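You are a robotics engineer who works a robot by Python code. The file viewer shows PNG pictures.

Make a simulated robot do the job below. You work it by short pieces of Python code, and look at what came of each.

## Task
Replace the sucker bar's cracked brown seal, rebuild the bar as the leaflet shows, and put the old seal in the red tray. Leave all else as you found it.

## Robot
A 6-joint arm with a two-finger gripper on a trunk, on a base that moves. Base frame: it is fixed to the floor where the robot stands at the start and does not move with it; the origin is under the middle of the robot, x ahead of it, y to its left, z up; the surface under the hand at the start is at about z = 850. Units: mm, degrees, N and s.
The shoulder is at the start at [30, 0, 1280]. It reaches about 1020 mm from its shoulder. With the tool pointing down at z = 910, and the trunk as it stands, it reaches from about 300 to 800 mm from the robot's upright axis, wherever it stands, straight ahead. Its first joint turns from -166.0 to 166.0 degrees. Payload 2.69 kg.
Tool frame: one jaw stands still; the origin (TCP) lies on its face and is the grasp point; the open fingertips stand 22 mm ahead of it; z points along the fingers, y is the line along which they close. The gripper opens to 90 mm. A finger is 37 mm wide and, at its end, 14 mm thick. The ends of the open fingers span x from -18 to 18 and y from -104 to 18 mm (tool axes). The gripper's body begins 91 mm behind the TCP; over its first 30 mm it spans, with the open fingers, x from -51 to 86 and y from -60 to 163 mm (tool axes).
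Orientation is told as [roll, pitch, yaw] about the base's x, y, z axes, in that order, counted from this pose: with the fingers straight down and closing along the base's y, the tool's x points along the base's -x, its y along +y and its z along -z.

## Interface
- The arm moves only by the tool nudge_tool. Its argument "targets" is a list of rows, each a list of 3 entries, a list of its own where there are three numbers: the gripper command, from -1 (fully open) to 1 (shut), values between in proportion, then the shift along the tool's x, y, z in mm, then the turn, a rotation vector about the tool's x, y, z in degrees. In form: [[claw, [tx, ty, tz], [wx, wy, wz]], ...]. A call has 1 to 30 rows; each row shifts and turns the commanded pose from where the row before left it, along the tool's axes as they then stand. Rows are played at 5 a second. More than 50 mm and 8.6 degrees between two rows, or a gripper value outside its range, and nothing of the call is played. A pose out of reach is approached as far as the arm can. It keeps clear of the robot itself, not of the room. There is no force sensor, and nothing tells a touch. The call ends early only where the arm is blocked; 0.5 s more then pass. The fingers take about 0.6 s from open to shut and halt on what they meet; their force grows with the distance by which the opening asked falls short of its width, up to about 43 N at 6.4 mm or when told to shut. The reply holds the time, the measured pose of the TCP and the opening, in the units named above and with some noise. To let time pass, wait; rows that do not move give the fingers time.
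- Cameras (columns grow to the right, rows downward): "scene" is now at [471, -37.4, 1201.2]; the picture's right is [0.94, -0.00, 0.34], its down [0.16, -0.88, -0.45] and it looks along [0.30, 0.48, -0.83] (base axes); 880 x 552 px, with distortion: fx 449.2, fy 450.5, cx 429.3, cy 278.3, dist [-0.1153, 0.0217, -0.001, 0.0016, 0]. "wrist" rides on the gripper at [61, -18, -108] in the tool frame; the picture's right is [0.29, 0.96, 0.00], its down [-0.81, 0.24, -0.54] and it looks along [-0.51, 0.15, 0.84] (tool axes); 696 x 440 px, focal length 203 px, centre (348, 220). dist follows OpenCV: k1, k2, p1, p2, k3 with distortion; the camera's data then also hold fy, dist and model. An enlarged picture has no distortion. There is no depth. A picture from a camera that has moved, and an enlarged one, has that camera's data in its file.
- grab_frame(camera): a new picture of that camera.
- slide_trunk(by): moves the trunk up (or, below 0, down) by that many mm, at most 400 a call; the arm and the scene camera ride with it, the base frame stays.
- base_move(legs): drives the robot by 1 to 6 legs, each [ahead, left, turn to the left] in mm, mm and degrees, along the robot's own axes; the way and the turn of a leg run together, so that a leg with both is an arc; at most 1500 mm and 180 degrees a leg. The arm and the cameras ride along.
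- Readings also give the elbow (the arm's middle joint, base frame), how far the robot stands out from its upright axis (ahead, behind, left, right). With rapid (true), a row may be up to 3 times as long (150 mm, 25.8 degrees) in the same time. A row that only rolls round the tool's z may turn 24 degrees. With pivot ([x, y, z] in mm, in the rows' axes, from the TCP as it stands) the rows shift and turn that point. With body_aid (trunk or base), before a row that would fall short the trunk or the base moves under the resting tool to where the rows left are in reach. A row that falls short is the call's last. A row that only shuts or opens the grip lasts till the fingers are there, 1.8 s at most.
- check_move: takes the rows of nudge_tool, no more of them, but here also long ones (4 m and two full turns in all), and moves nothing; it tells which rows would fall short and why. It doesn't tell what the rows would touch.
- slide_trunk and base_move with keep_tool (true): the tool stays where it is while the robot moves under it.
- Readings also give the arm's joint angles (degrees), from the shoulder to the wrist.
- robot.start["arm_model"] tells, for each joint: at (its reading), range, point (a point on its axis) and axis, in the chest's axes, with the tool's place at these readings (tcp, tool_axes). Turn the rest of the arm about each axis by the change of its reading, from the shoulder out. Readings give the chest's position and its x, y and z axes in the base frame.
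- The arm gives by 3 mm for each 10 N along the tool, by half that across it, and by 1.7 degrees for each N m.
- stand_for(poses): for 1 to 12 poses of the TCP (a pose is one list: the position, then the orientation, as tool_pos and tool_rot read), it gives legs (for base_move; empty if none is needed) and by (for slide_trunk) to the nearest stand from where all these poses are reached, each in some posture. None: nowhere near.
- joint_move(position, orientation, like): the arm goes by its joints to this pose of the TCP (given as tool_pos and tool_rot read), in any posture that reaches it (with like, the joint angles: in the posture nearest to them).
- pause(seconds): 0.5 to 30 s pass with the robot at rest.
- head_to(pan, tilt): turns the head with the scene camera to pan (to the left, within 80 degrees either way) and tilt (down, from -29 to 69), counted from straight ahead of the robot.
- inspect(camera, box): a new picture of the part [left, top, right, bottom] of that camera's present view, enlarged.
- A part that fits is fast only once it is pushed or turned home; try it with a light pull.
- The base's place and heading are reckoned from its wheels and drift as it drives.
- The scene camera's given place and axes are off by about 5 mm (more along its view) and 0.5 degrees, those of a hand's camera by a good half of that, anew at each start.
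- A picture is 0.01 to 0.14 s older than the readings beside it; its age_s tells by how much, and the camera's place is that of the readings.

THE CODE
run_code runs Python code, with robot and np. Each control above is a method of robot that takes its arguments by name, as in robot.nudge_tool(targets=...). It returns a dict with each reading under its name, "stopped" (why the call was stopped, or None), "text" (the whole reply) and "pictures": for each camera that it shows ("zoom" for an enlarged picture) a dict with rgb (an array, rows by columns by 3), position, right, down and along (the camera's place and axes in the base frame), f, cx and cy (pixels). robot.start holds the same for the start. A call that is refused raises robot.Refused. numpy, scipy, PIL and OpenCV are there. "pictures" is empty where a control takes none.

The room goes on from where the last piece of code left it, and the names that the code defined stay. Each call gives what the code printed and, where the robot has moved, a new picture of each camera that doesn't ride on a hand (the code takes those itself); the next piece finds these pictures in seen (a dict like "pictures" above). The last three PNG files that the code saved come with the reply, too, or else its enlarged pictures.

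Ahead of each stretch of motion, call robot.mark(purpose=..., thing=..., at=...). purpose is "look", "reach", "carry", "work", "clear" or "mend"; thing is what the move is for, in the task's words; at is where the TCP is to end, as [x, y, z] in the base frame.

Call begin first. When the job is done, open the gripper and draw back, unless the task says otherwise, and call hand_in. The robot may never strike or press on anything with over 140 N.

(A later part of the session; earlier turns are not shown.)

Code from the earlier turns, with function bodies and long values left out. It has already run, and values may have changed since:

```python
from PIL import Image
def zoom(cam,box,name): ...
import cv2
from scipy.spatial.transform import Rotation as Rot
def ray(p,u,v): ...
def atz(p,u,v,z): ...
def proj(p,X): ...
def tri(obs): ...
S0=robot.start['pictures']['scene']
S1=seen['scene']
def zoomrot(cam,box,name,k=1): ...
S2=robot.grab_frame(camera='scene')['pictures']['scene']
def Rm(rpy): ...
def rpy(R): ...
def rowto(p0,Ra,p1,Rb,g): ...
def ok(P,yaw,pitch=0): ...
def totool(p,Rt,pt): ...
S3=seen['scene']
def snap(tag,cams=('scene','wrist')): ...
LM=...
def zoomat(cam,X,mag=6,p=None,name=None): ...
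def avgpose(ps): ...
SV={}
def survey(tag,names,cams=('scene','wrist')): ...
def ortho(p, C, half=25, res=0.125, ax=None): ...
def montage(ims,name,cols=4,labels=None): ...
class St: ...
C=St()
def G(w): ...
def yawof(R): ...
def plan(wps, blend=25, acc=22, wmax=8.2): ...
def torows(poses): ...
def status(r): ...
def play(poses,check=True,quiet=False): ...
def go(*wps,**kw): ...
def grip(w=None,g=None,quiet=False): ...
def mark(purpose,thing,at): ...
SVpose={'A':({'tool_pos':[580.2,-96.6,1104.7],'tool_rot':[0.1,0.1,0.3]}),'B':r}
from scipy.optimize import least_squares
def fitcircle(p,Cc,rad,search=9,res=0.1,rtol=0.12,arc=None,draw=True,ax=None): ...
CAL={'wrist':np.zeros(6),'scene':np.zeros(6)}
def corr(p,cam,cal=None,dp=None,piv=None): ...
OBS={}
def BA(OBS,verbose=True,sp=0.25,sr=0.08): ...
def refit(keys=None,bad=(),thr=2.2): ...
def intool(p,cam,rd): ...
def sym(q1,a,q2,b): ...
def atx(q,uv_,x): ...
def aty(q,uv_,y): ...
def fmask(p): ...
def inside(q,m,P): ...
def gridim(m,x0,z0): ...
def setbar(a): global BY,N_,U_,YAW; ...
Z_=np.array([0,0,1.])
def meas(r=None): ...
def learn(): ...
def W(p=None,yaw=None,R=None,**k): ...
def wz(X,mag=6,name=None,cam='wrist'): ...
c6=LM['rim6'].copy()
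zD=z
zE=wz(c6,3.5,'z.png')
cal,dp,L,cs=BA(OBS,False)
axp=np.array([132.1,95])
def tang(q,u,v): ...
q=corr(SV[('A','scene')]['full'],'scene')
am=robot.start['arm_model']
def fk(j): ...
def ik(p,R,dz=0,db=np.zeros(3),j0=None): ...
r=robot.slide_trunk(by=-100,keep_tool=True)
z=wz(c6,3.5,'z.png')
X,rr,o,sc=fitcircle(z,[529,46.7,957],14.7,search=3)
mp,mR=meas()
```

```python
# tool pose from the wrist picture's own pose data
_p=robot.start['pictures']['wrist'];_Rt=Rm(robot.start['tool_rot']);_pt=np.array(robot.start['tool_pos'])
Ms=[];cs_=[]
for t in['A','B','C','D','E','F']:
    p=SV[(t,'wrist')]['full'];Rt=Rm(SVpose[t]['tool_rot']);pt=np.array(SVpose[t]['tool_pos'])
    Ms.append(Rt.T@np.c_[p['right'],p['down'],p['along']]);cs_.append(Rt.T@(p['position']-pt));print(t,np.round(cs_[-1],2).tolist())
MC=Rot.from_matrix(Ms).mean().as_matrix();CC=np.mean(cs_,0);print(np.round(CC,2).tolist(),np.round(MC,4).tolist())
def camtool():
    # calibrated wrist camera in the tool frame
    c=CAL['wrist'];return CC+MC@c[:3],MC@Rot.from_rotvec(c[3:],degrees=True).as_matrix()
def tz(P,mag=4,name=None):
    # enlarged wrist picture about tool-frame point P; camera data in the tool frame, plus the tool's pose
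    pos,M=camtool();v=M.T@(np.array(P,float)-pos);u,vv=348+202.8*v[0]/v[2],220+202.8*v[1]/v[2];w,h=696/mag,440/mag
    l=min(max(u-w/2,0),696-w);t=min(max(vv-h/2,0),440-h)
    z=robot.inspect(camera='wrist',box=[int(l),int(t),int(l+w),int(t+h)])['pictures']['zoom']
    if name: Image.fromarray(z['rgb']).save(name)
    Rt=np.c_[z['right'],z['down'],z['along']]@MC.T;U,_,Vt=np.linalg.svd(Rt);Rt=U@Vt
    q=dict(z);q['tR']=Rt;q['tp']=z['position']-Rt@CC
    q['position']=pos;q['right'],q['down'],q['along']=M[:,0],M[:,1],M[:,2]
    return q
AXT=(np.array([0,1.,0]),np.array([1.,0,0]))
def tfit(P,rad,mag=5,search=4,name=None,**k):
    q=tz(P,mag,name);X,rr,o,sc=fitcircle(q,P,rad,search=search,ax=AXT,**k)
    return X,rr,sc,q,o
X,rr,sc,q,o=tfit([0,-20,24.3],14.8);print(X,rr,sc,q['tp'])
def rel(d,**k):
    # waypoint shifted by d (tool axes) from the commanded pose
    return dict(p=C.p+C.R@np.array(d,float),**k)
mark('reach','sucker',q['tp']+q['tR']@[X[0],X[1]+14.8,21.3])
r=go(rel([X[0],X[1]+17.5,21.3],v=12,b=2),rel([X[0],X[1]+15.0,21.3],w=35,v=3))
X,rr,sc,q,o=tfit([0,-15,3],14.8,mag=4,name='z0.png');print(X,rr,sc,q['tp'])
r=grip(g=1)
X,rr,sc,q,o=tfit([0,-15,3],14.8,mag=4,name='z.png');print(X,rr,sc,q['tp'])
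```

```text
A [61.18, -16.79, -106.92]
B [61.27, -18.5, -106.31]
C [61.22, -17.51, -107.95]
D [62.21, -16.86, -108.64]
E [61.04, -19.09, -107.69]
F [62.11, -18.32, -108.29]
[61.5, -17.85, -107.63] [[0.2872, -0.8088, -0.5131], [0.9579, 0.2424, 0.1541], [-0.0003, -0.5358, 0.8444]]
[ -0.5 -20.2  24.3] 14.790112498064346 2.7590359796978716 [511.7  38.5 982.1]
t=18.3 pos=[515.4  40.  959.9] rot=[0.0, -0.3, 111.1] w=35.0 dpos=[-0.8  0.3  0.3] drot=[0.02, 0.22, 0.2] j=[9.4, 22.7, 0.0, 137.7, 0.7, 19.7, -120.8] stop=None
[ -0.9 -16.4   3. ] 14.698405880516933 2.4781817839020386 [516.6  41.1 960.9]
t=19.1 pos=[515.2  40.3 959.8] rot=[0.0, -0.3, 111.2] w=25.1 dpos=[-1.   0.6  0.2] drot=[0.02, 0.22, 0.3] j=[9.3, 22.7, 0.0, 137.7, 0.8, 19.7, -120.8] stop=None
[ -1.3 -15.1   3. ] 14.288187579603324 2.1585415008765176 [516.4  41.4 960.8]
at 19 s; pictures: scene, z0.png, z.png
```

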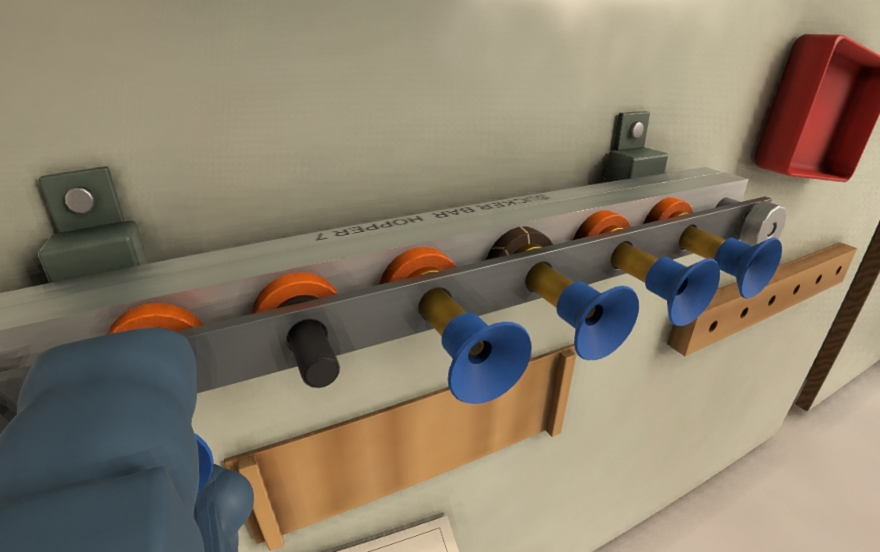

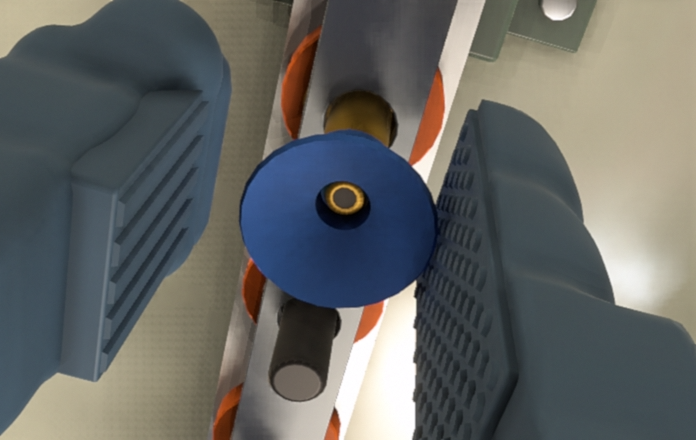

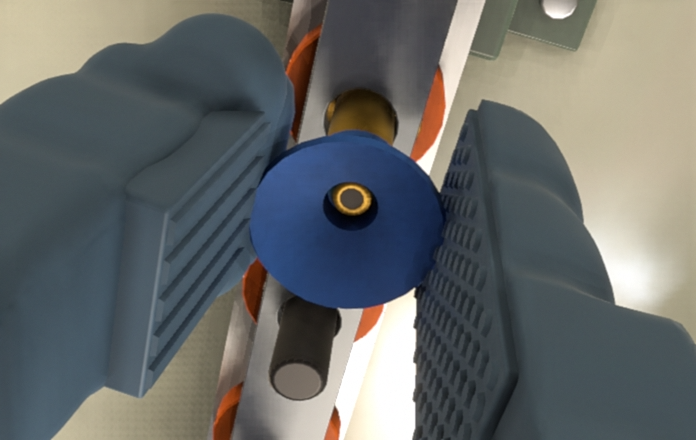

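```python
GR={6:dict(cmd=(C.p.copy(),C.R.copy()),meas=meas(),q=q,X=X)}
ims,lab=refit(['F'])
cal,dp,L,cs=BA(OBS);CAL.update({k:v.copy() for k,v in cal.items()});LM.update({k:v.copy() for k,v in L.items()})
def bacam(tag,cam,p):
    q=dict(p);c=cs[(tag,cam)]
    for k in['position','right','down','along']:q[k]=c[k]
    return q
def drawcirc(p,circs,im=None):
    im=np.ascontiguousarray(p['rgb']).copy() if im is None else im
    for c,rad,col in circs:
        for t in np.linspace(0,2*np.pi,60,endpoint=False):
            u,v=proj(p,np.array(c)+rad*np.array([np.cos(t),np.sin(t),0]))
            if abs(u)<5000 and abs(v)<5000: cv2.circle(im,(int(round(u)),int(round(v))),1,col,-1)
    return im
zs4=wz([494.7,135.6,925],4,'a.png',cam='scene')
zs3=wz([477.5,180.1,915],5,'b.png',cam='scene')
zsf=wz(LM['boltNL']+N_*20+Z_*10,3,'c.png',cam='scene')
```

```text
wrist [-3.92, -1.48, 5.62, -0.05, 0.04, 0.54] sd [0.37, 0.4, 0.39, 0.07, 0.07, 0.05]
scene [-0.96, 1.69, -10.16, -0.02, -0.06, 0.51] sd [0.37, 0.57, 0.44, 0.11, 0.06, 0.06]
A [0.09, -0.02, -0.11, -0.05, -0.06, -0.03]
B [-0.3, 0.34, 0.12, 0.14, 0.09, 0.06]
B2 [0.01, -0.23, -0.01, -0.1, -0.0, -0.01]
C [1.23, -0.33, -0.02, 0.02, -0.06, -0.05]
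D [0.4, 0.14, -0.15, -0.01, -0.02, 0.05]
E [-0.43, 0.15, 0.25, 0.06, 0.02, -0.0]
F [-0.35, -0.05, -0.06, -0.06, 0.03, -0.0]
boltFL [396.2 273.1 858.2] n,u 470.0 102.4 sd [0.7 1.4 1.4] 12
boltFR [474.6 302.7 858.3] n,u 553.8 100.1 sd [0.6 1.8 1.6] 5
boltNL [497.5  12.8 857.5] n,u 465.0 -176.7 sd [0.3 0.4 1.2] 11
boltNR [575.7  43.5 856.7] n,u 549.0 -178.0 sd [0.4 0.5 1.6] 8
hole1 [509.1 456.3 870.7] n,u 643.9 229.2 sd [0.6 2.6 1.5] 10
nutF [419.2 326.6 926.2] n,u 511.6 143.2 sd [17.2 32.8 33.6] 1
nutN [549.3  -4.3 930.8] n,u 506.4 -212.1 sd [0.3 0.3 1.3] 6
plug [511.8  91.6 939.2] n,u 508.2 -109.2 sd [0.3 0.6 1.1] 5
rim1 [442.8 269.7 958.1] n,u 511.8 81.6 sd [0.5 1.3 0.9] 9
rim2 [460.2 225.  958.2] n,u 510.9 33.7 sd [0.4 1.1 0.9] 10
rim3 [477.5 180.5 958.2] n,u 510.1 -14.1 sd [0.3 0.9 0.9] 10
rim4 [494.8 135.9 958.1] n,u 509.2 -61.9 sd [0.3 0.7 0.9] 10
rim6 [529.4  47.1 956.3] n,u 507.5 -157.1 sd [0.3 0.5 1.1] 6
seal [841.6 416.6 859.6] n,u 936.4 66.3 sd [4.1 5.2 4.3] 2
rms 0.18778321082990826 [(('C', 'scene', 'rim4'), np.float64(0.51))]
at 19 s; pictures: a.png, b.png, c.png
```

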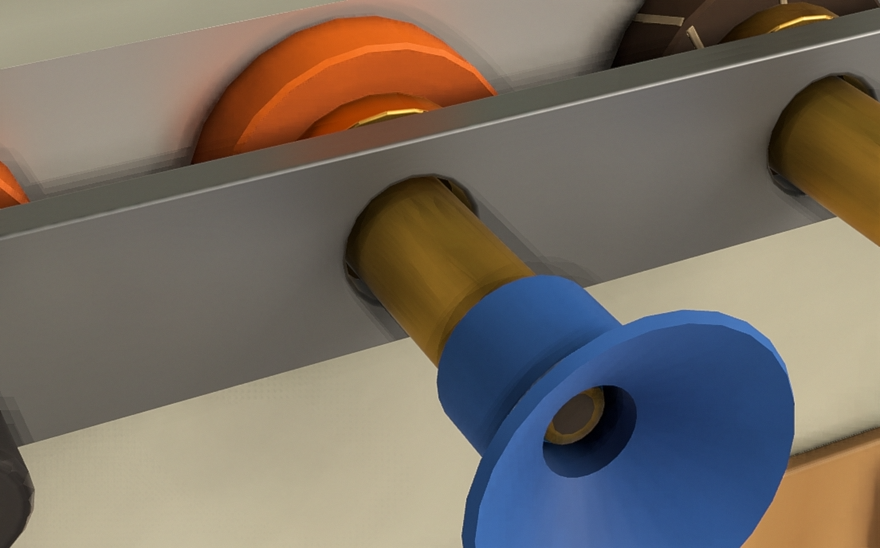

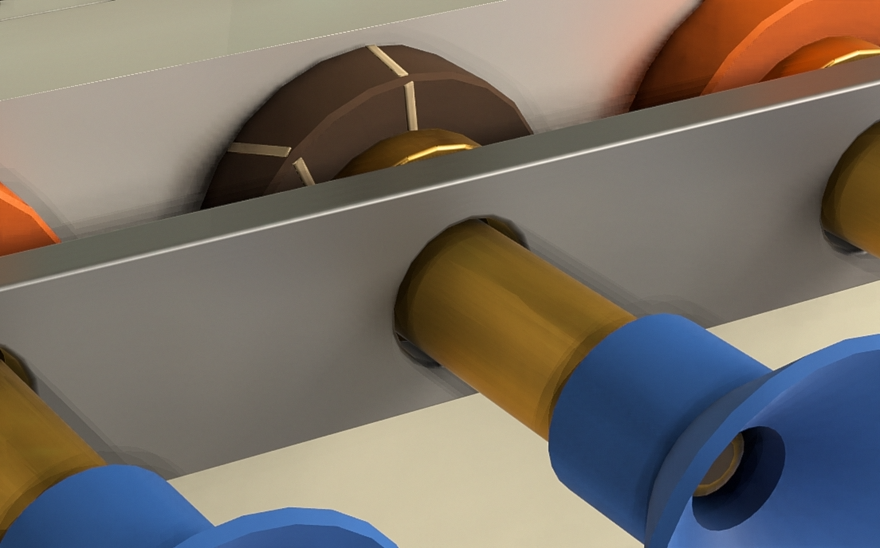

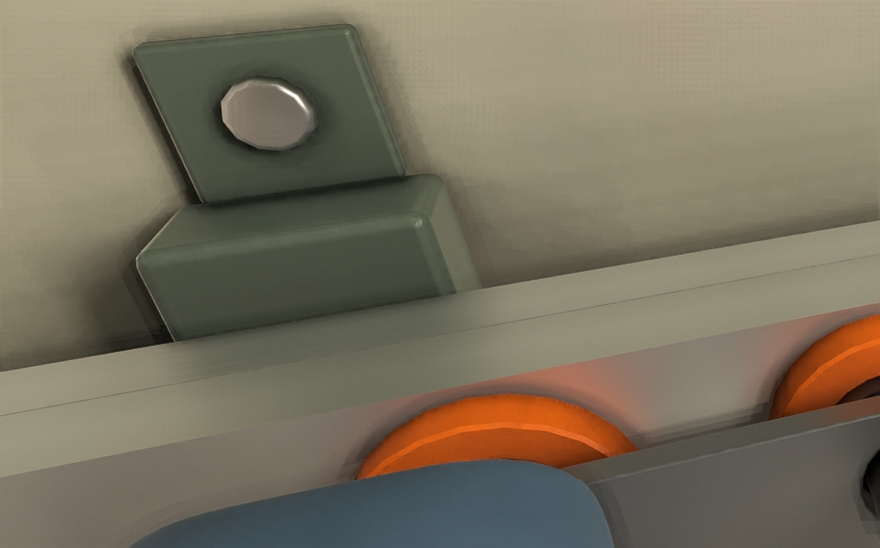

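```python
def rzfit(p,pts,c,r0,z0):
    def f(a): return [np.linalg.norm((atz(p,u,v,a[1])-c)[:2])-a[0] for u,v in pts]
    s=least_squares(f,[r0,z0]);return np.round(s.x,1),np.round(np.abs(s.fun).max(),2)
X4,rr,_,_=fitcircle(zs4,[494.8,135.9,958.1],14.2,search=2,rtol=.03);print(X4,rr)
c4=X4
for nm,pts,r0,z0 in[('seal bot',[(193,160),(215,100),(260,50),(320,22),(370,16),(410,22)],16,900),
 ('seal top',[(240,145),(275,92),(325,58),(385,43),(440,50)],16,908),('flange bot',[(303,137),(335,105),(380,93),(420,97)],10,908),
 ('strip hole',[(345,262),(362,208),(420,175),(465,188),(478,215),(380,305)],7,916),('neck bot',[(438,378),(452,330),(490,292),(545,274)],7,938),
 ('rim low',[(462,535),(480,460),(540,380),(620,325)],15,956),('bore top',[(543,450),(570,400),(610,385),(636,415),(612,462),(572,477)],4,950),('tip',[(560,443),(592,428),(604,400),(548,425)],3,946)]:
    print(nm,*rzfit(zs4,pts,c4,r0,z0))
for z_ in[913,915,917,919]:
    print(z_,[round((atz(zs4,u,v,z_)-c4)@N_,1) for u,v in[(0,237),(880,33),(0,212),(880,12),(35,441),(830,217)]])
for z_ in[896,898,900,902]: print(z_,[round((atz(zs4,u,v,z_)-c4)@N_,1) for u,v in[(0,68),(330,0)]])
```

```text
[494.8 135.9 958.1] 14.242567164009817
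seal bot [ 16.3 901.3] 0.34
seal top [ 16.4 908.7] 0.49
flange bot [ 11.5 909.4] 0.36
strip hole [  7.1 918.3] 0.19
neck bot [  7.7 938.9] 0.13
rim low [ 14.9 957.2] 0.07
bore top [  4.3 950.7] 0.07
tip [  2.6 948.4] 0.2
913 [np.float64(-7.7), np.float64(-7.4), np.float64(-10.1), np.float64(-10.0), np.float64(14.6), np.float64(14.4)]
915 [np.float64(-8.9), np.float64(-8.6), np.float64(-11.3), np.float64(-11.1), np.float64(13.1), np.float64(12.9)]
917 [np.float64(-10.1), np.float64(-9.8), np.float64(-12.4), np.float64(-12.3), np.float64(11.6), np.float64(11.4)]
919 [np.float64(-11.3), np.float64(-11.0), np.float64(-13.6), np.float64(-13.4), np.float64(10.0), np.float64(9.9)]
896 [np.float64(-15.5), np.float64(-15.8)]
898 [np.float64(-16.5), np.float64(-16.8)]
900 [np.float64(-17.4), np.float64(-17.7)]
902 [np.float64(-18.4), np.float64(-18.6)]
at 19 s; pictures: none, as the robot has not moved
```

```python
def NU(n,u,z=0): return n*N_+u*U_+z*Z_
def nu(X): return np.array([X@N_,X@U_,X[2]])
for k in LM: print(k,nu(LM[k]))
def topview(p,z,name,n0=330,n1=1010,u0=-450,u1=480,res=0.8):
    im=ortho(p,NU((n0+n1)/2,(u0+u1)/2,z),((u1-u0)/2,(n1-n0)/2),res,ax=(-U_,N_)).copy()
    for u in range(int(np.ceil(u0/100))*100,u1,100):
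        x=int((u1-u)/res);cv2.line(im,(x,0),(x,9999),(0,255,255),1);cv2.putText(im,str(u),(x+2,14),0,.5,(0,0,255),1)
    for n in range(int(np.ceil(n0/100))*100,n1,100):
        y=int((n1-n)/res);cv2.line(im,(0,y),(9999,y),(0,255,255),1);cv2.putText(im,str(n),(2,y-3),0,.5,(0,0,255),1)
    Image.fromarray(im).save(name)
topview(cs[('A','scene')],850,'a.png');topview(cs[('C','scene')],850,'b.png')
S3c=corr(S3,'scene');S2c=corr(S2,'scene');S0c=corr(S0,'scene')
for nm,o in[('leaf TL',[(S0c,803,56),(S2c,632,68),(S3c,574,69)]),('leaf BL',[(S0c,521,215),(S2c,355,154),(S3c,222,187)])]:
    X,e=tri(o);print(nm,nu(X),e)
print(nu(atz(S2c,766,521,1050)),nu(atz(corr(S1,'scene'),390,268,852)))
```

```text
nutN [ 510.5 -202.6  930.8]
nutF [509.  152.9 926.2]
plug [510.3 -99.7 939.2]
boltNL [ 468.5 -167.9  857.5]
boltFL [468.1 111.3 858.2]
boltNR [ 552.5 -167.7  856.7]
boltFR [552.  110.6 858.3]
hole1 [639.7 241.4 870.7]
rim6 [ 510.6 -147.6  956.3]
rim4 [510.4 -52.3 958.1]
rim3 [510.4  -4.4 958.2]
rim2 [510.4  43.3 958.2]
rim1 [510.4  91.3 958.1]
seal [935.3  84.  859.6]
leaf TL [ 902.4  -32.2 1113.2] [np.float64(1.389455553262155), np.float64(1.2206934898269208), np.float64(0.40880760790392484)]
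leaf BL [750.9  -9.8 857. ] [np.float64(0.9725470935834398), np.float64(0.5695498225394823), np.float64(0.44724780064978725)]
[1082.7 -580.5 1050. ] [ 695.2 -425.7  852. ]
at 19 s; pictures: a.png, b.png
```

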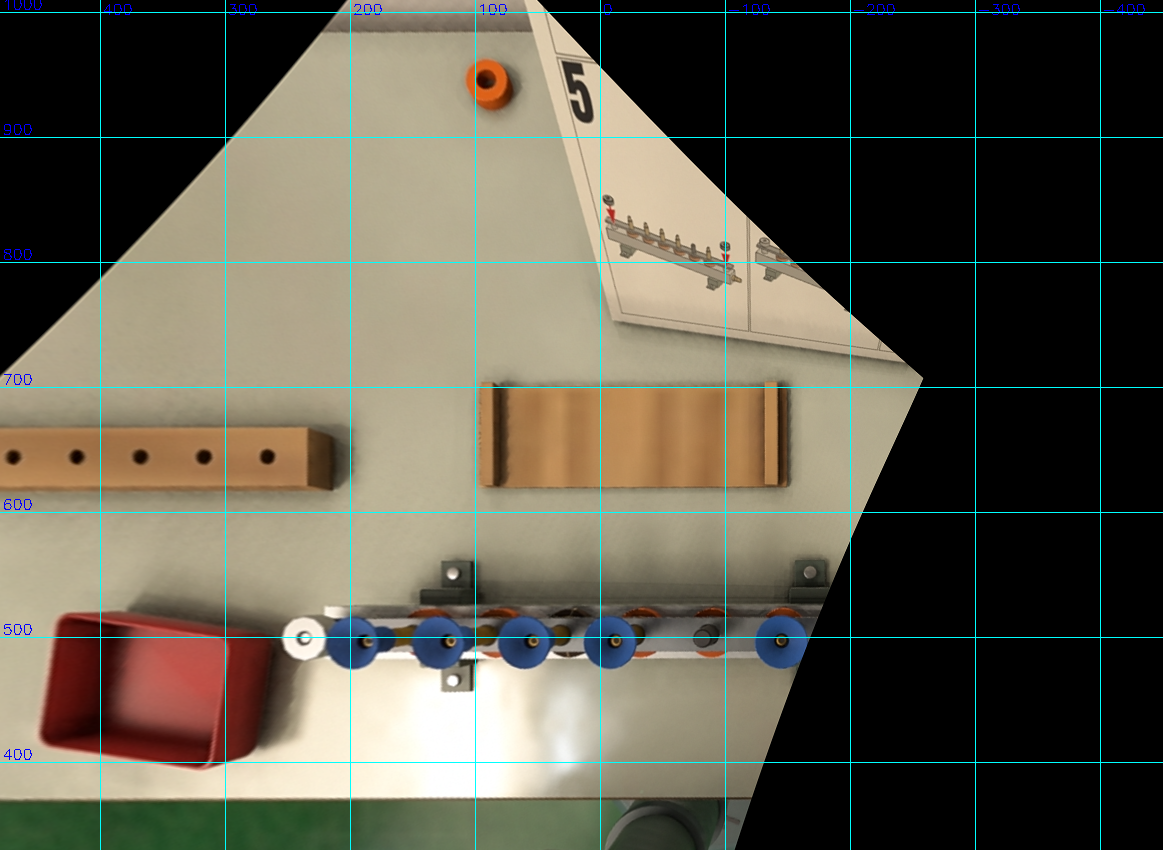

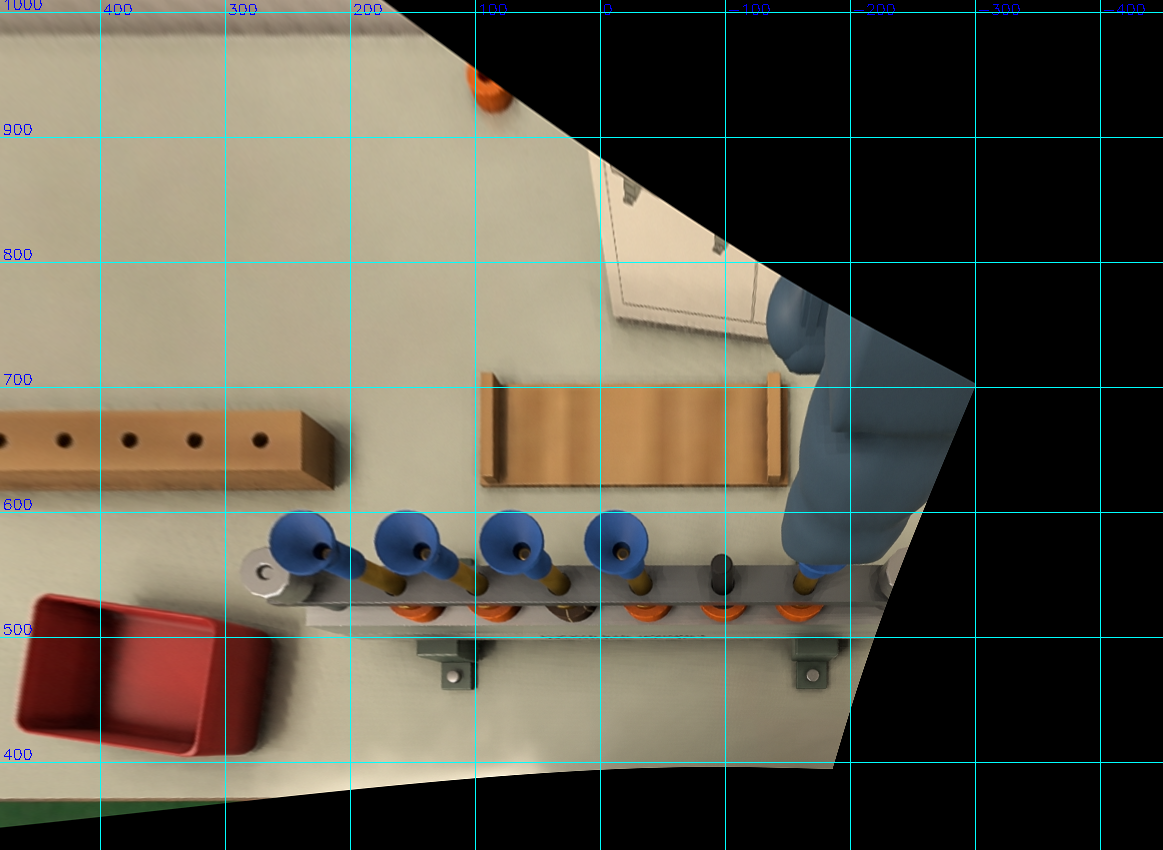

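```python
mark('work','sucker',meas()[0]+Z_*30)
r=go(dict(p=C.p+Z_*30,v=6))
X,rr,sc,q,o=tfit([0,-15,3],14.5,mag=4,name='z.png');print(X,rr,sc,q['tp'])
GR[6]['held']=q
```

```text
t=20.8 pos=[515.5  40.5 989. ] rot=[0.1, -0.2, 111.1] w=24.9 dpos=[-0.7  0.8 -0.6] drot=[-0.11, 0.27, 0.2] j=[9.2, 18.4, 0.0, 137.1, 0.6, 24.6, -120.5] stop=None
[ -0.9 -14.9   3. ] 14.659026173787636 2.1613838588230196 [517.2  41.7 989.5]
at 21 s; pictures: scene, z.png
```

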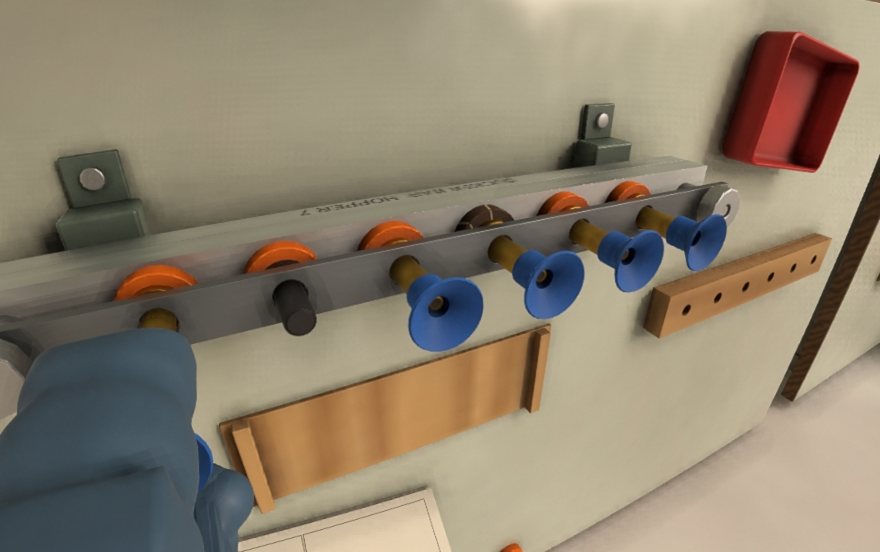

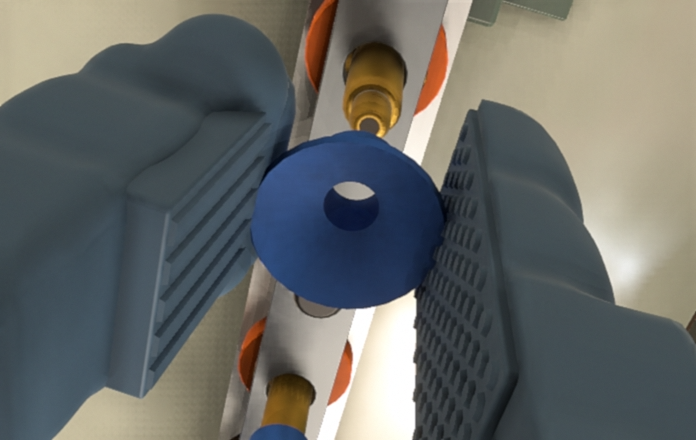

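```python
def learn2(q):
    C.e=q['tp']-C.p;C.eR=q['tR']@C.R.T
learn2(q);print(C.e,Rot.from_matrix(C.eR).as_rotvec(degrees=True))
PARK={6:NU(760,110),4:NU(760,160),3:NU(760,210),2:NU(760,260),1:NU(760,310)}
tp=PARK[6]-14.9*N_+Z_*871.3
mark('carry','sucker',tp)
here=q['tp']
r=go(W(here+Z_*14+N_*25,v=30),W(tp+Z_*85-N_*25-U_*25,yaw=YAW,b=45),W(tp+Z_*14,b=10),W(tp,v=7))
X,rr,sc,q,o=tfit([0,-15,3],14.5,mag=4,name='z.png');print(X,rr,sc,q['tp'],q['tp']-C.p,nu(q['tp']))
```

```text
[ 1.   2.  -0.1] [0.  0.4 0.2]
t=23.7 pos=[653.3 375.3 872.8] rot=[-0.3, 0.3, 111.1] w=24.9 dpos=[-0.6  5.3  1.4] drot=[-0.14, -0.02, 0.12] j=[-29.5, 49.6, 0.0, 99.3, -0.6, 30.6, -80.7] stop=None
[ -0.8 -14.8   3. ] 14.687279380679513 2.287067162779353 [652.9 375.8 872.8] [-1.   5.8  1.4] [744.6 114.3 872.8]
at 24 s; pictures: scene, z.png
```

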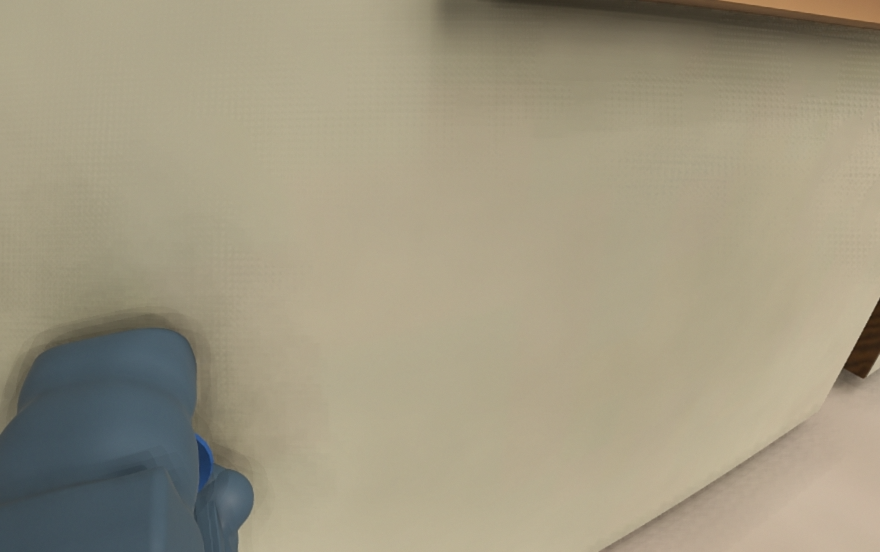

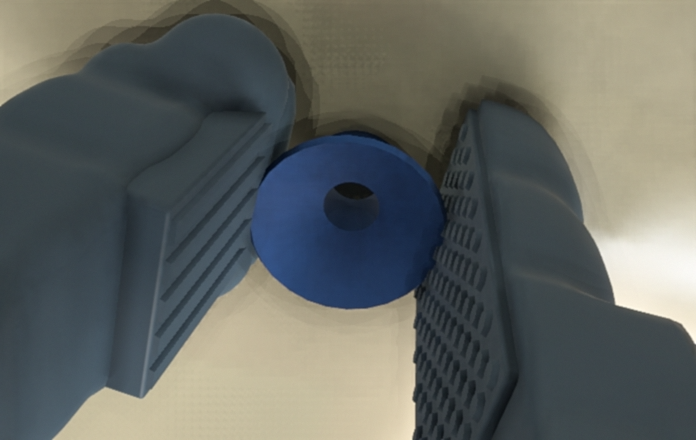

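```python
EM=[]
def addE(q,C_p=None,C_R=None):
    p=C.p if C_p is None else C_p;R=C.R if C_R is None else C_R
    EM.append((q['tp'].copy(),q['tR'].copy(),q['tp']-p,Rot.from_matrix(q['tR']@R.T).as_rotvec(degrees=True)))
EM.append((np.array([517,41.7,989]),Rm([0,0,YAW]),C.e.copy(),Rot.from_matrix(C.eR).as_rotvec(degrees=True)))
addE(q)
def getE(p,R=None):
    d=np.array([np.linalg.norm(e[0]-p)+(0 if R is None else 1.5*np.degrees(Rot.from_matrix(e[1].T@R).magnitude())) for e in EM])
    w=1/(d+25)**3*0.9**np.arange(len(EM))[::-1].clip(0,10);w/=w.sum()
    return sum(a*e[2] for a,e in zip(w,EM)),Rot.from_rotvec(sum(a*e[3] for a,e in zip(w,EM)),degrees=True).as_matrix()
def T(p,R=None,yaw=None,**k):
    # waypoint for a wanted true pose, with the learnt local offsets
    if yaw is not None: R=Rm([0,0,yaw])
    e,eR=getE(np.array(p,float),R);d=dict(k,p=np.array(p,float)-e)
    if R is not None: d['R']=eR.T@R
    return d
RV=Rm([0,0,YAW])
SU={1:91.3,2:43.3,3:-4.4,4:-52.3,6:-147.6};NB=510.4
PK={}
mark('clear','sucker',q['tp']+Z_*40)
r=play([(C.p-Z_*1.0,C.R,C.g),(C.p-Z_*1.0,C.R,G(42))],check=False)
X,rr,sc,q,o=tfit([0,-15,3],14.7,mag=4,name='z0.png');print(X,rr,sc,q['tp'])
PK[6]=dict(cmd=(C.p.copy(),C.R.copy()),q=q,X=X)
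hv=NU(NB-14.8-5,SU[4],984)
mark('reach','sucker',NU(NB-15,SU[4],962))
r=go(dict(p=C.p-N_*3+Z_*5,v=10,b=3),dict(p=C.p-N_*4+Z_*70,b=30),T(hv+Z_*25+N_*50+U_*30,R=RV,b=40),T(hv,R=RV,w=44,v=25))
X,rr,sc,q,o=tfit([0,-20,26],14.7,mag=4,search=6,name='z.png');print(X,rr,sc,nu(q['tp']),nu(q['tp']+q['tR']@X));addE(q)
```

```text
t=24.3 pos=[653.4 375.2 872.7] rot=[-0.3, 0.0, 111.1] w=42.0 dpos=[-0.5  5.2  2.3] drot=[0.14, 0.09, 0.12] j=[-29.3, 49.6, 0.0, 99.3, -0.2, 30.5, -81.3] stop=None
[ -0.6 -16.2   3. ] 14.752363316581151 2.5456344285454673 [653.7 374.3 872.5]
t=27.8 pos=[476.  125.7 983.1] rot=[0.1, 0.2, 111.1] w=44.0 dpos=[ 0.6 -0.8 -0.9] drot=[-0.2, 0.37, 0.12] j=[-5.4, 15.5, 0.0, 144.4, -0.3, 20.0, -105.1] stop=None
[ -1.9 -21.4  26. ] 14.751719949272005 2.6942955019453305 [488.7 -53.8 983.1] [510.2 -52.  957.2]
at 28 s; pictures: scene, z0.png, z.png
```

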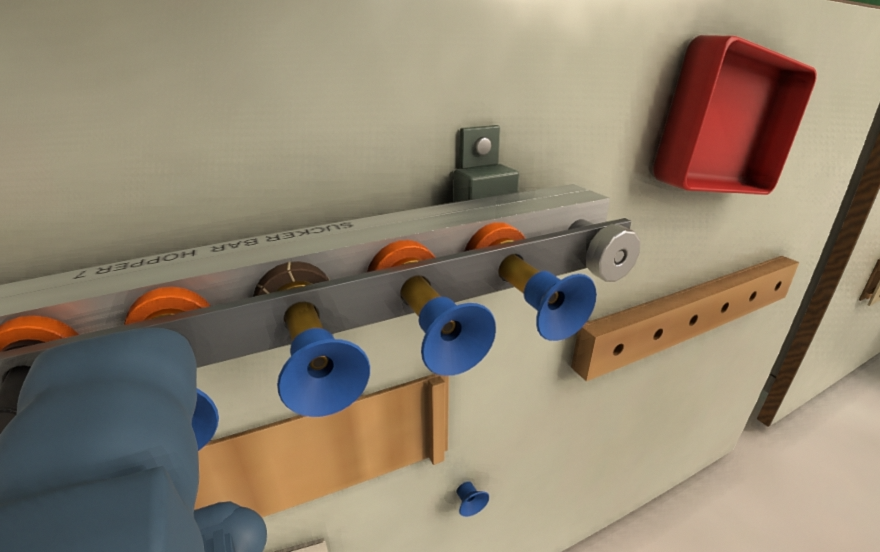

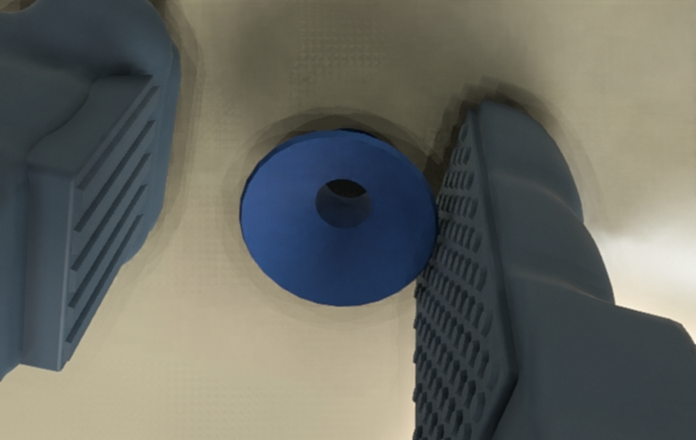

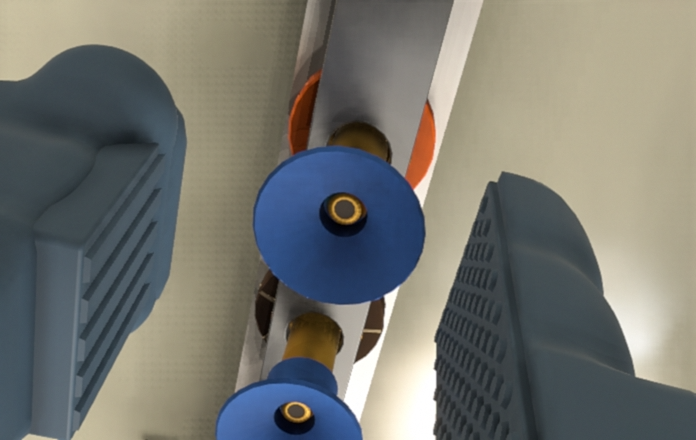

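```python
def sv(tag,names=None,cams=('scene','wrist')):
    SVpose[tag]=C.last
    for cam in cams:
        p=robot.grab_frame(camera=cam)['pictures'][cam];d={'full':p};pc=corr(p,cam)
        for n in (names or LM):
            z=zoomat(cam,LM[n],6,pc)
            if z is not None:d[n]=z
        SV[(tag,cam)]=d
LM['nutF']=NU(510.4,146.3,930.8)
sv('G',[k for k in LM if k!='rim6'])
def take_sucker(i,X):
    q=tz([0,-15,3])
    dz=X[2]-4.5
    mark('reach','sucker',q['tp']+q['tR']@[X[0],X[1]+15,dz])
    go(rel([X[0],X[1]+18.0,dz],v=12,b=2),rel([X[0],X[1]+15.0,dz],w=35,v=3),quiet=True)
    grip(g=1)
    X,rr,sc,q,o=tfit([0,-15,4.5],14.6,mag=4,name='z0.png');print('gripped',X,round(rr,2),round(sc,2),nu(q['tp']))
    GR[i]=dict(cmd=(C.p.copy(),C.R.copy()),meas=meas(),q=q,X=X)
    mark('work','sucker',q['tp']+Z_*28)
    go(dict(p=C.p+Z_*28,v=7))
    X,rr,sc,q,o=tfit([0,-15,4.5],14.6,mag=4,name='z1.png');print('held',X,round(rr,2),round(sc,2),nu(q['tp']))
    GR[i]['held']=q
    return q
q=take_sucker(4,X)
```

```text
t=30.5 pos=[479.9 129.6 961.9] rot=[0.2, 0.0, 111.0] w=26.1 dpos=[-1.  -0.9 -0.7] drot=[-0.05, 0.54, 0.02] j=[-5.9, 19.6, 0.0, 143.7, -0.3, 16.8, -104.6] stop=None
gripped [ -0.4 -14.9   4.5] 14.75 2.15 [495.6 -52.6 962.9]
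t=32.5 pos=[480.4 131.3 991.2] rot=[-0.3, 0.0, 111.2] w=25.7 dpos=[-0.5  0.8  0.6] drot=[0.13, 0.07, 0.22] j=[-6.1, 14.8, 0.0, 143.4, 0.1, 21.3, -104.8] stop=None
held [ -0.6 -14.8   4.5] 14.77 2.15 [496.3 -51.1 989.9]
at 33 s; pictures: scene, z0.png, z1.png
```

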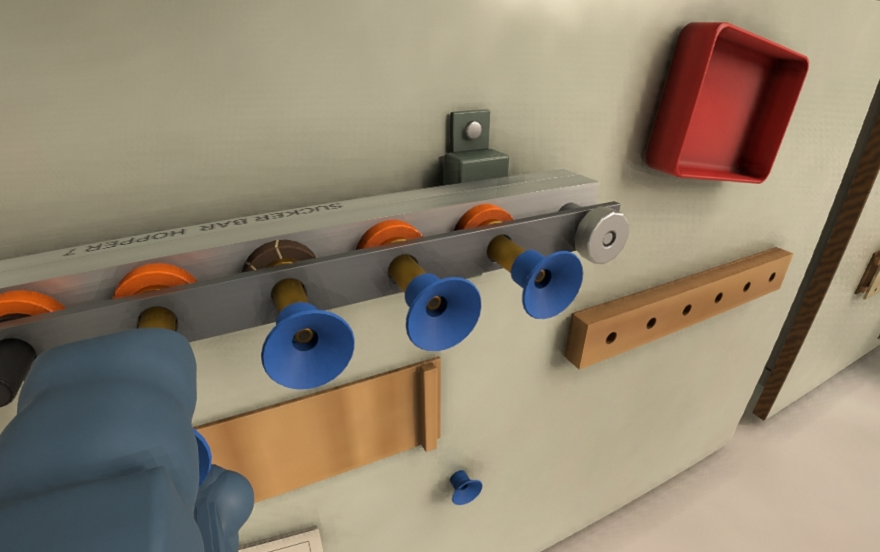

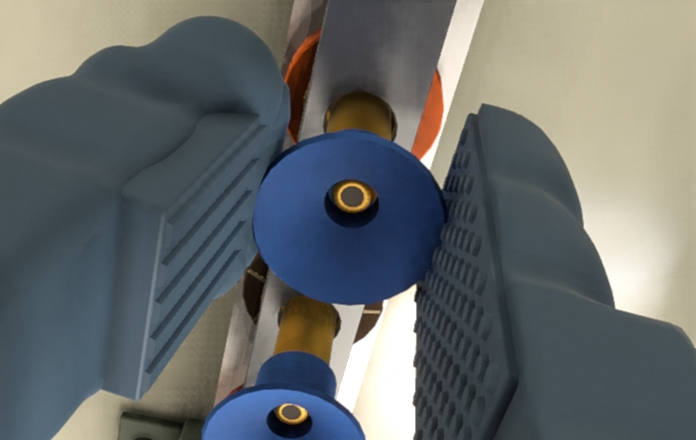

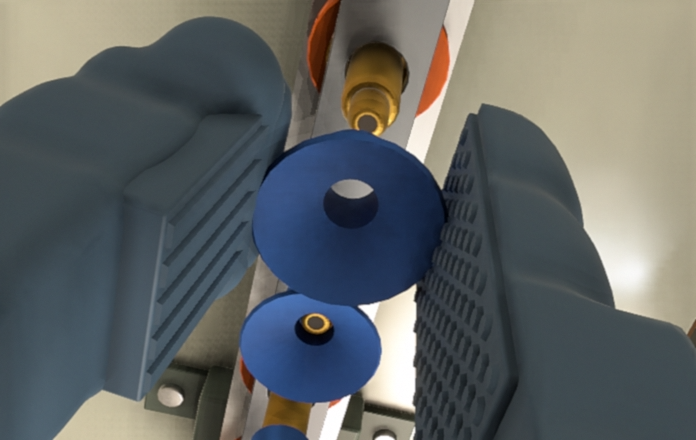

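```python
def park_sucker(i,q):
    tp=PARK[i]-14.9*N_+Z_*873.0
    mark('carry','sucker',tp)
    go(dict(p=C.p+Z_*12+N_*28,v=30),T(tp+Z_*80-N_*25-U_*12,R=RV,b=45),T(tp+Z_*14,b=10),T(tp,v=7))
    grip(w=42,quiet=True)
    X,rr,sc,q,o=tfit([0,-16,4.5],14.7,mag=4,name='z0.png');print('parked',X,round(rr,2),round(sc,2),nu(q['tp']))
    PK[i]=dict(cmd=(C.p.copy(),C.R.copy()),q=q,X=X)
    e=q['tp']-C.p;EM.append((q['tp'].copy(),q['tR'].copy(),np.r_[e[:2],1.2],Rot.from_matrix(q['tR']@C.R.T).as_rotvec(degrees=True)))
def next_sucker(j):
    hv=NU(NB-14.8-5,SU[j],984)
    mark('reach','sucker',NU(NB-15,SU[j],962))
    go(dict(p=C.p-N_*3+Z_*5,v=10,b=3),dict(p=C.p-N_*4+Z_*70,b=30),T(hv+Z_*25+N_*50+U_*30,R=RV,b=40),T(hv,R=RV,w=44,v=25))
    q=tz([0,-20,26]);zz=q['tp'][2]-957.2
    X,rr,sc,q,o=tfit([0,-20,zz],14.7,mag=4,search=6,name='z.png');print('hover',X,round(rr,2),round(sc,2),nu(q['tp']),nu(q['tp']+q['tR']@X));addE(q)
    assert sc>2.3 and abs(X[0])<5 and -27<X[1]<-16
    return X
addE(q)
park_sucker(4,q);X=next_sucker(3)
sv('H',['nutF','hole1','rim3','rim2','rim1','boltFL','boltFR','boltNL','boltNR','plug','nutN'])
q=take_sucker(3,X)
```

```text
t=35.2 pos=[636.7 415.2 874.3] rot=[-0.3, 0.1, 111.0] w=25.7 dpos=[-1.1  2.3  2.6] drot=[-0.13, -0.26, -0.12] j=[-33.6, 49.9, 0.0, 98.2, -0.3, 31.4, -76.9] stop=None
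parked [ -1.3 -20.7   4.5] 15.47 1.55 [744.5 156.3 872.4]
t=39.0 pos=[457.3 171.1 985. ] rot=[-0.1, 0.0, 111.1] w=43.2 dpos=[-1.6 -1.4  0.3] drot=[0.04, 0.09, 0.08] j=[-14.3, 14.3, 0.0, 145.8, 0.2, 19.7, -96.5] stop=None
hover [ -0.4 -20.5  28.5] 14.76 2.71 [488.6  -4.3 985.7] [509.2  -4.  957.2]
t=41.1 pos=[463.  175.  959.8] rot=[-0.3, 0.1, 111.0] w=25.1 dpos=[-1.   0.2 -1. ] drot=[0.02, -0.13, -0.02] j=[-14.7, 19.2, 0.0, 145.6, 0.0, 14.7, -96.0] stop=None
gripped [ -0.1 -14.9   4.5] 15.03 2.14 [494.6  -3.2 960.7]
t=42.5 pos=[460.9 176.3 988.8] rot=[-0.3, 0.1, 111.0] w=24.7 dpos=[-3.1  1.5  0. ] drot=[0.02, -0.13, -0.02] j=[-14.8, 14.2, 0.0, 145.0, 0.2, 20.4, -96.1] stop=None
held [ -0.1 -14.7   4.5] 15.03 1.98 [495.7  -1.7 988.7]
at 42 s; pictures: scene, z.png, z0.png, z1.png
```

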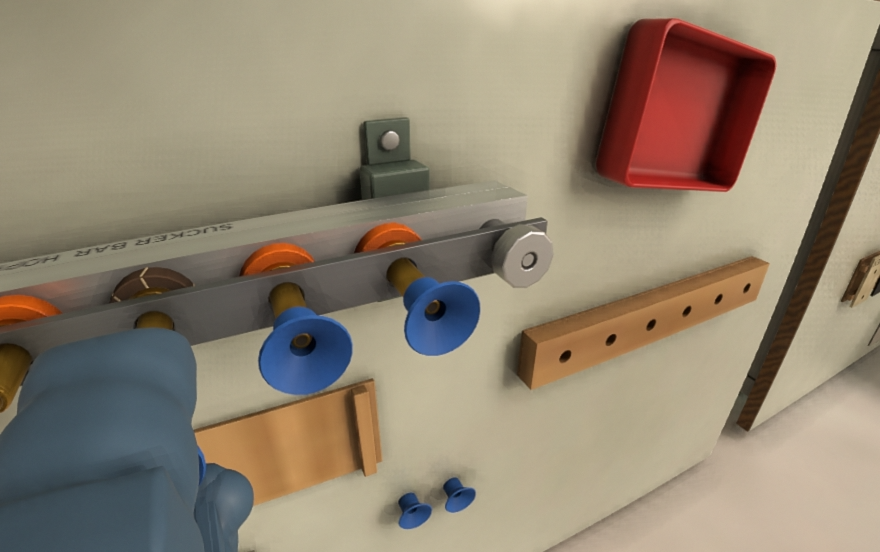

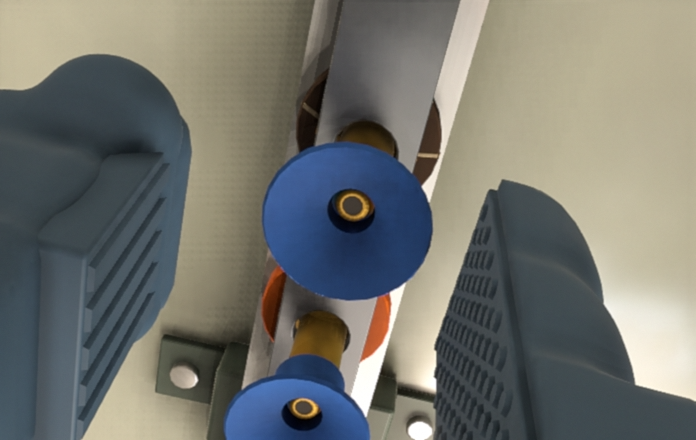

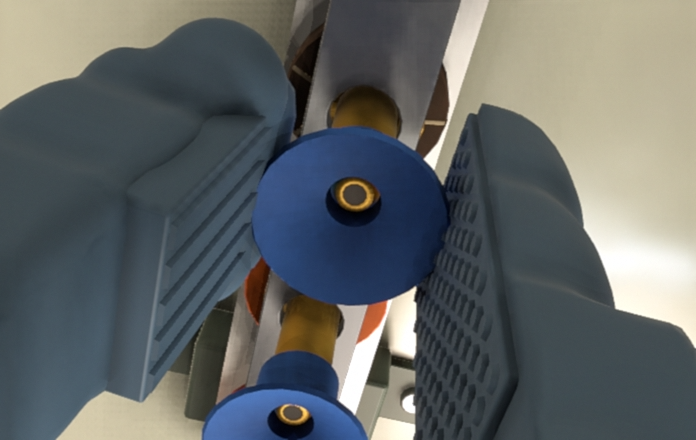

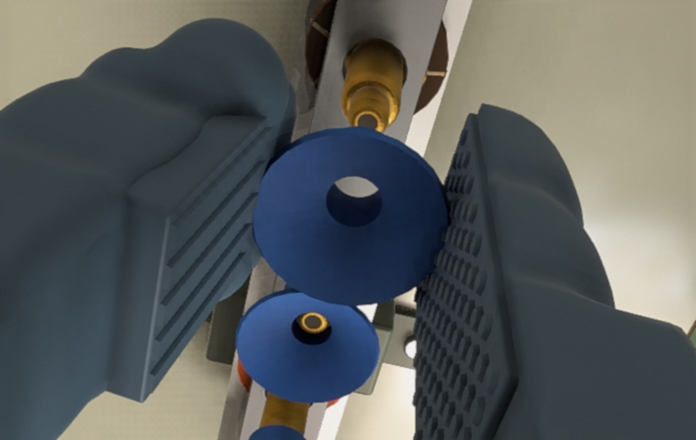

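```python
Image.fromarray(PK[4]['q']['rgb']).save('a.png')
z=wz(NU(760,135,860),6,'b.png',cam='scene')
for i in(6,4):
    X,rr,o,sc=fitcircle(z,PARK[i]+Z_*869.9,14.4,search=12);print(i,nu(X),rr,sc)
```

```text
6 [760.5 112.6 869.9] 14.207234607362242 2.6464234686736354
4 [764.3 154.5 869.9] 14.211361430453264 2.72233087280682
at 42 s; pictures: a.png, b.png
```

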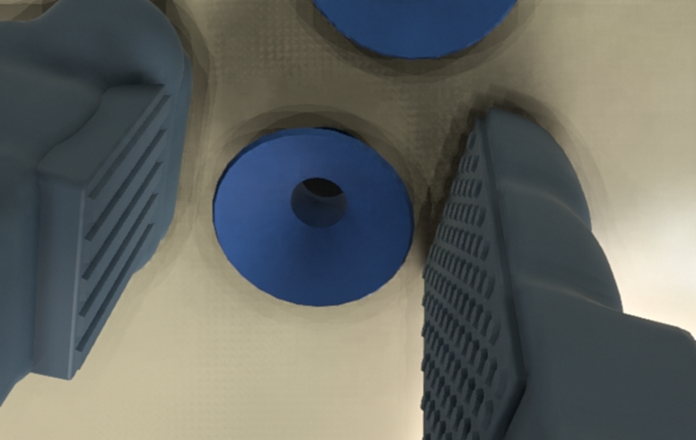

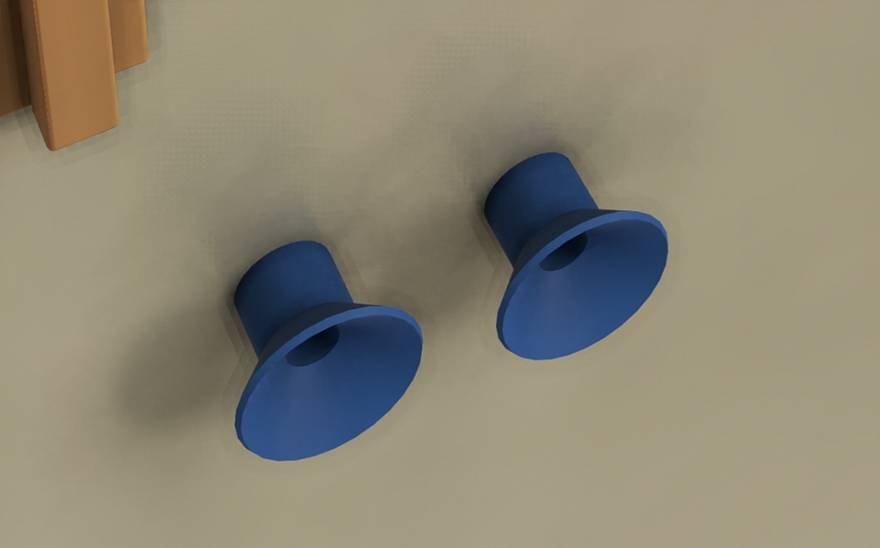

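```python
def ease_open(ws): return play([(C.p.copy(),C.R.copy(),G(w)) for w in ws],check=False,quiet=True)
def park_sucker(i,q):
    tp=PARK[i]-14.9*N_+Z_*873.2
    mark('carry','sucker',tp)
    go(dict(p=C.p+Z_*12+N_*28,v=30),T(tp+Z_*80-N_*25-U_*12,R=RV,b=45),T(tp+Z_*14,b=10),T(tp,v=7))
    mark('clear','sucker',tp+Z_*60)
    ease_open([22,26,30,42])
    X,rr,sc,q,o=tfit([0,-17,4.5],14.7,mag=4,search=6,name=f'p{i}.png');print('parked',X,round(rr,2),round(sc,2),nu(q['tp']))
    PK[i]=dict(cmd=(C.p.copy(),C.R.copy()),q=q,X=X)
    e=q['tp']-C.p;EM.append((q['tp'].copy(),q['tR'].copy(),np.r_[e[:2],1.2],Rot.from_matrix(q['tR']@C.R.T).as_rotvec(degrees=True)))
addE(q)
park_sucker(3,q);X=next_sucker(2)
sv('I',['nutF','hole1','rim2','rim1','boltFL','boltFR','boltNL','boltNR','plug','nutN'])
q=take_sucker(2,X)
Image.open('p3.png').save('p3.png')
```

```text
t=45.1 pos=[617.6 465.7 871.6] rot=[-0.2, 0.1, 111.0] w=24.7 dpos=[-1.5  3.1 -0.4] drot=[-0.18, -0.09, -0.2] j=[-38.8, 51.4, 0.0, 94.9, -0.2, 33.3, -71.7] stop=None
parked [  0.1 -16.1   4.5] 14.98 2.51 [744.8 210.9 872.4]
t=49.7 pos=[442.8 219.1 985.1] rot=[0.2, 0.1, 111.1] w=43.4 dpos=[-0.2  2.9  1.3] drot=[-0.08, 0.17, -0.04] j=[-23.6, 14.7, 0.0, 145.6, -0.4, 19.7, -86.9] stop=None
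hover [  0.6 -18.1  26. ] 14.68 2.64 [491.   44.8 983.2] [509.   44.1 957.2]
t=51.8 pos=[445.7 218.1 962.3] rot=[0.3, 0.2, 111.1] w=25.7 dpos=[-0.5  1.4  0. ] drot=[-0.21, 0.23, -0.04] j=[-23.3, 18.9, 0.0, 145.4, -0.5, 15.9, -87.1] stop=None
gripped [ -1.4 -15.    4.5] 14.8 2.13 [494.9  43.1 962.6]
t=53.2 pos=[445.9 217.9 991.3] rot=[0.3, 0.2, 111.1] w=25.7 dpos=[-0.3  1.2  1. ] drot=[-0.21, 0.23, -0.04] j=[-23.3, 13.8, 0.0, 144.8, -0.4, 21.6, -87.2] stop=None
held [ -1.4 -14.9   4.5] 14.78 2.16 [494.2  42.6 991.6]
at 53 s; pictures: scene, z0.png, z1.png, p3.png
```

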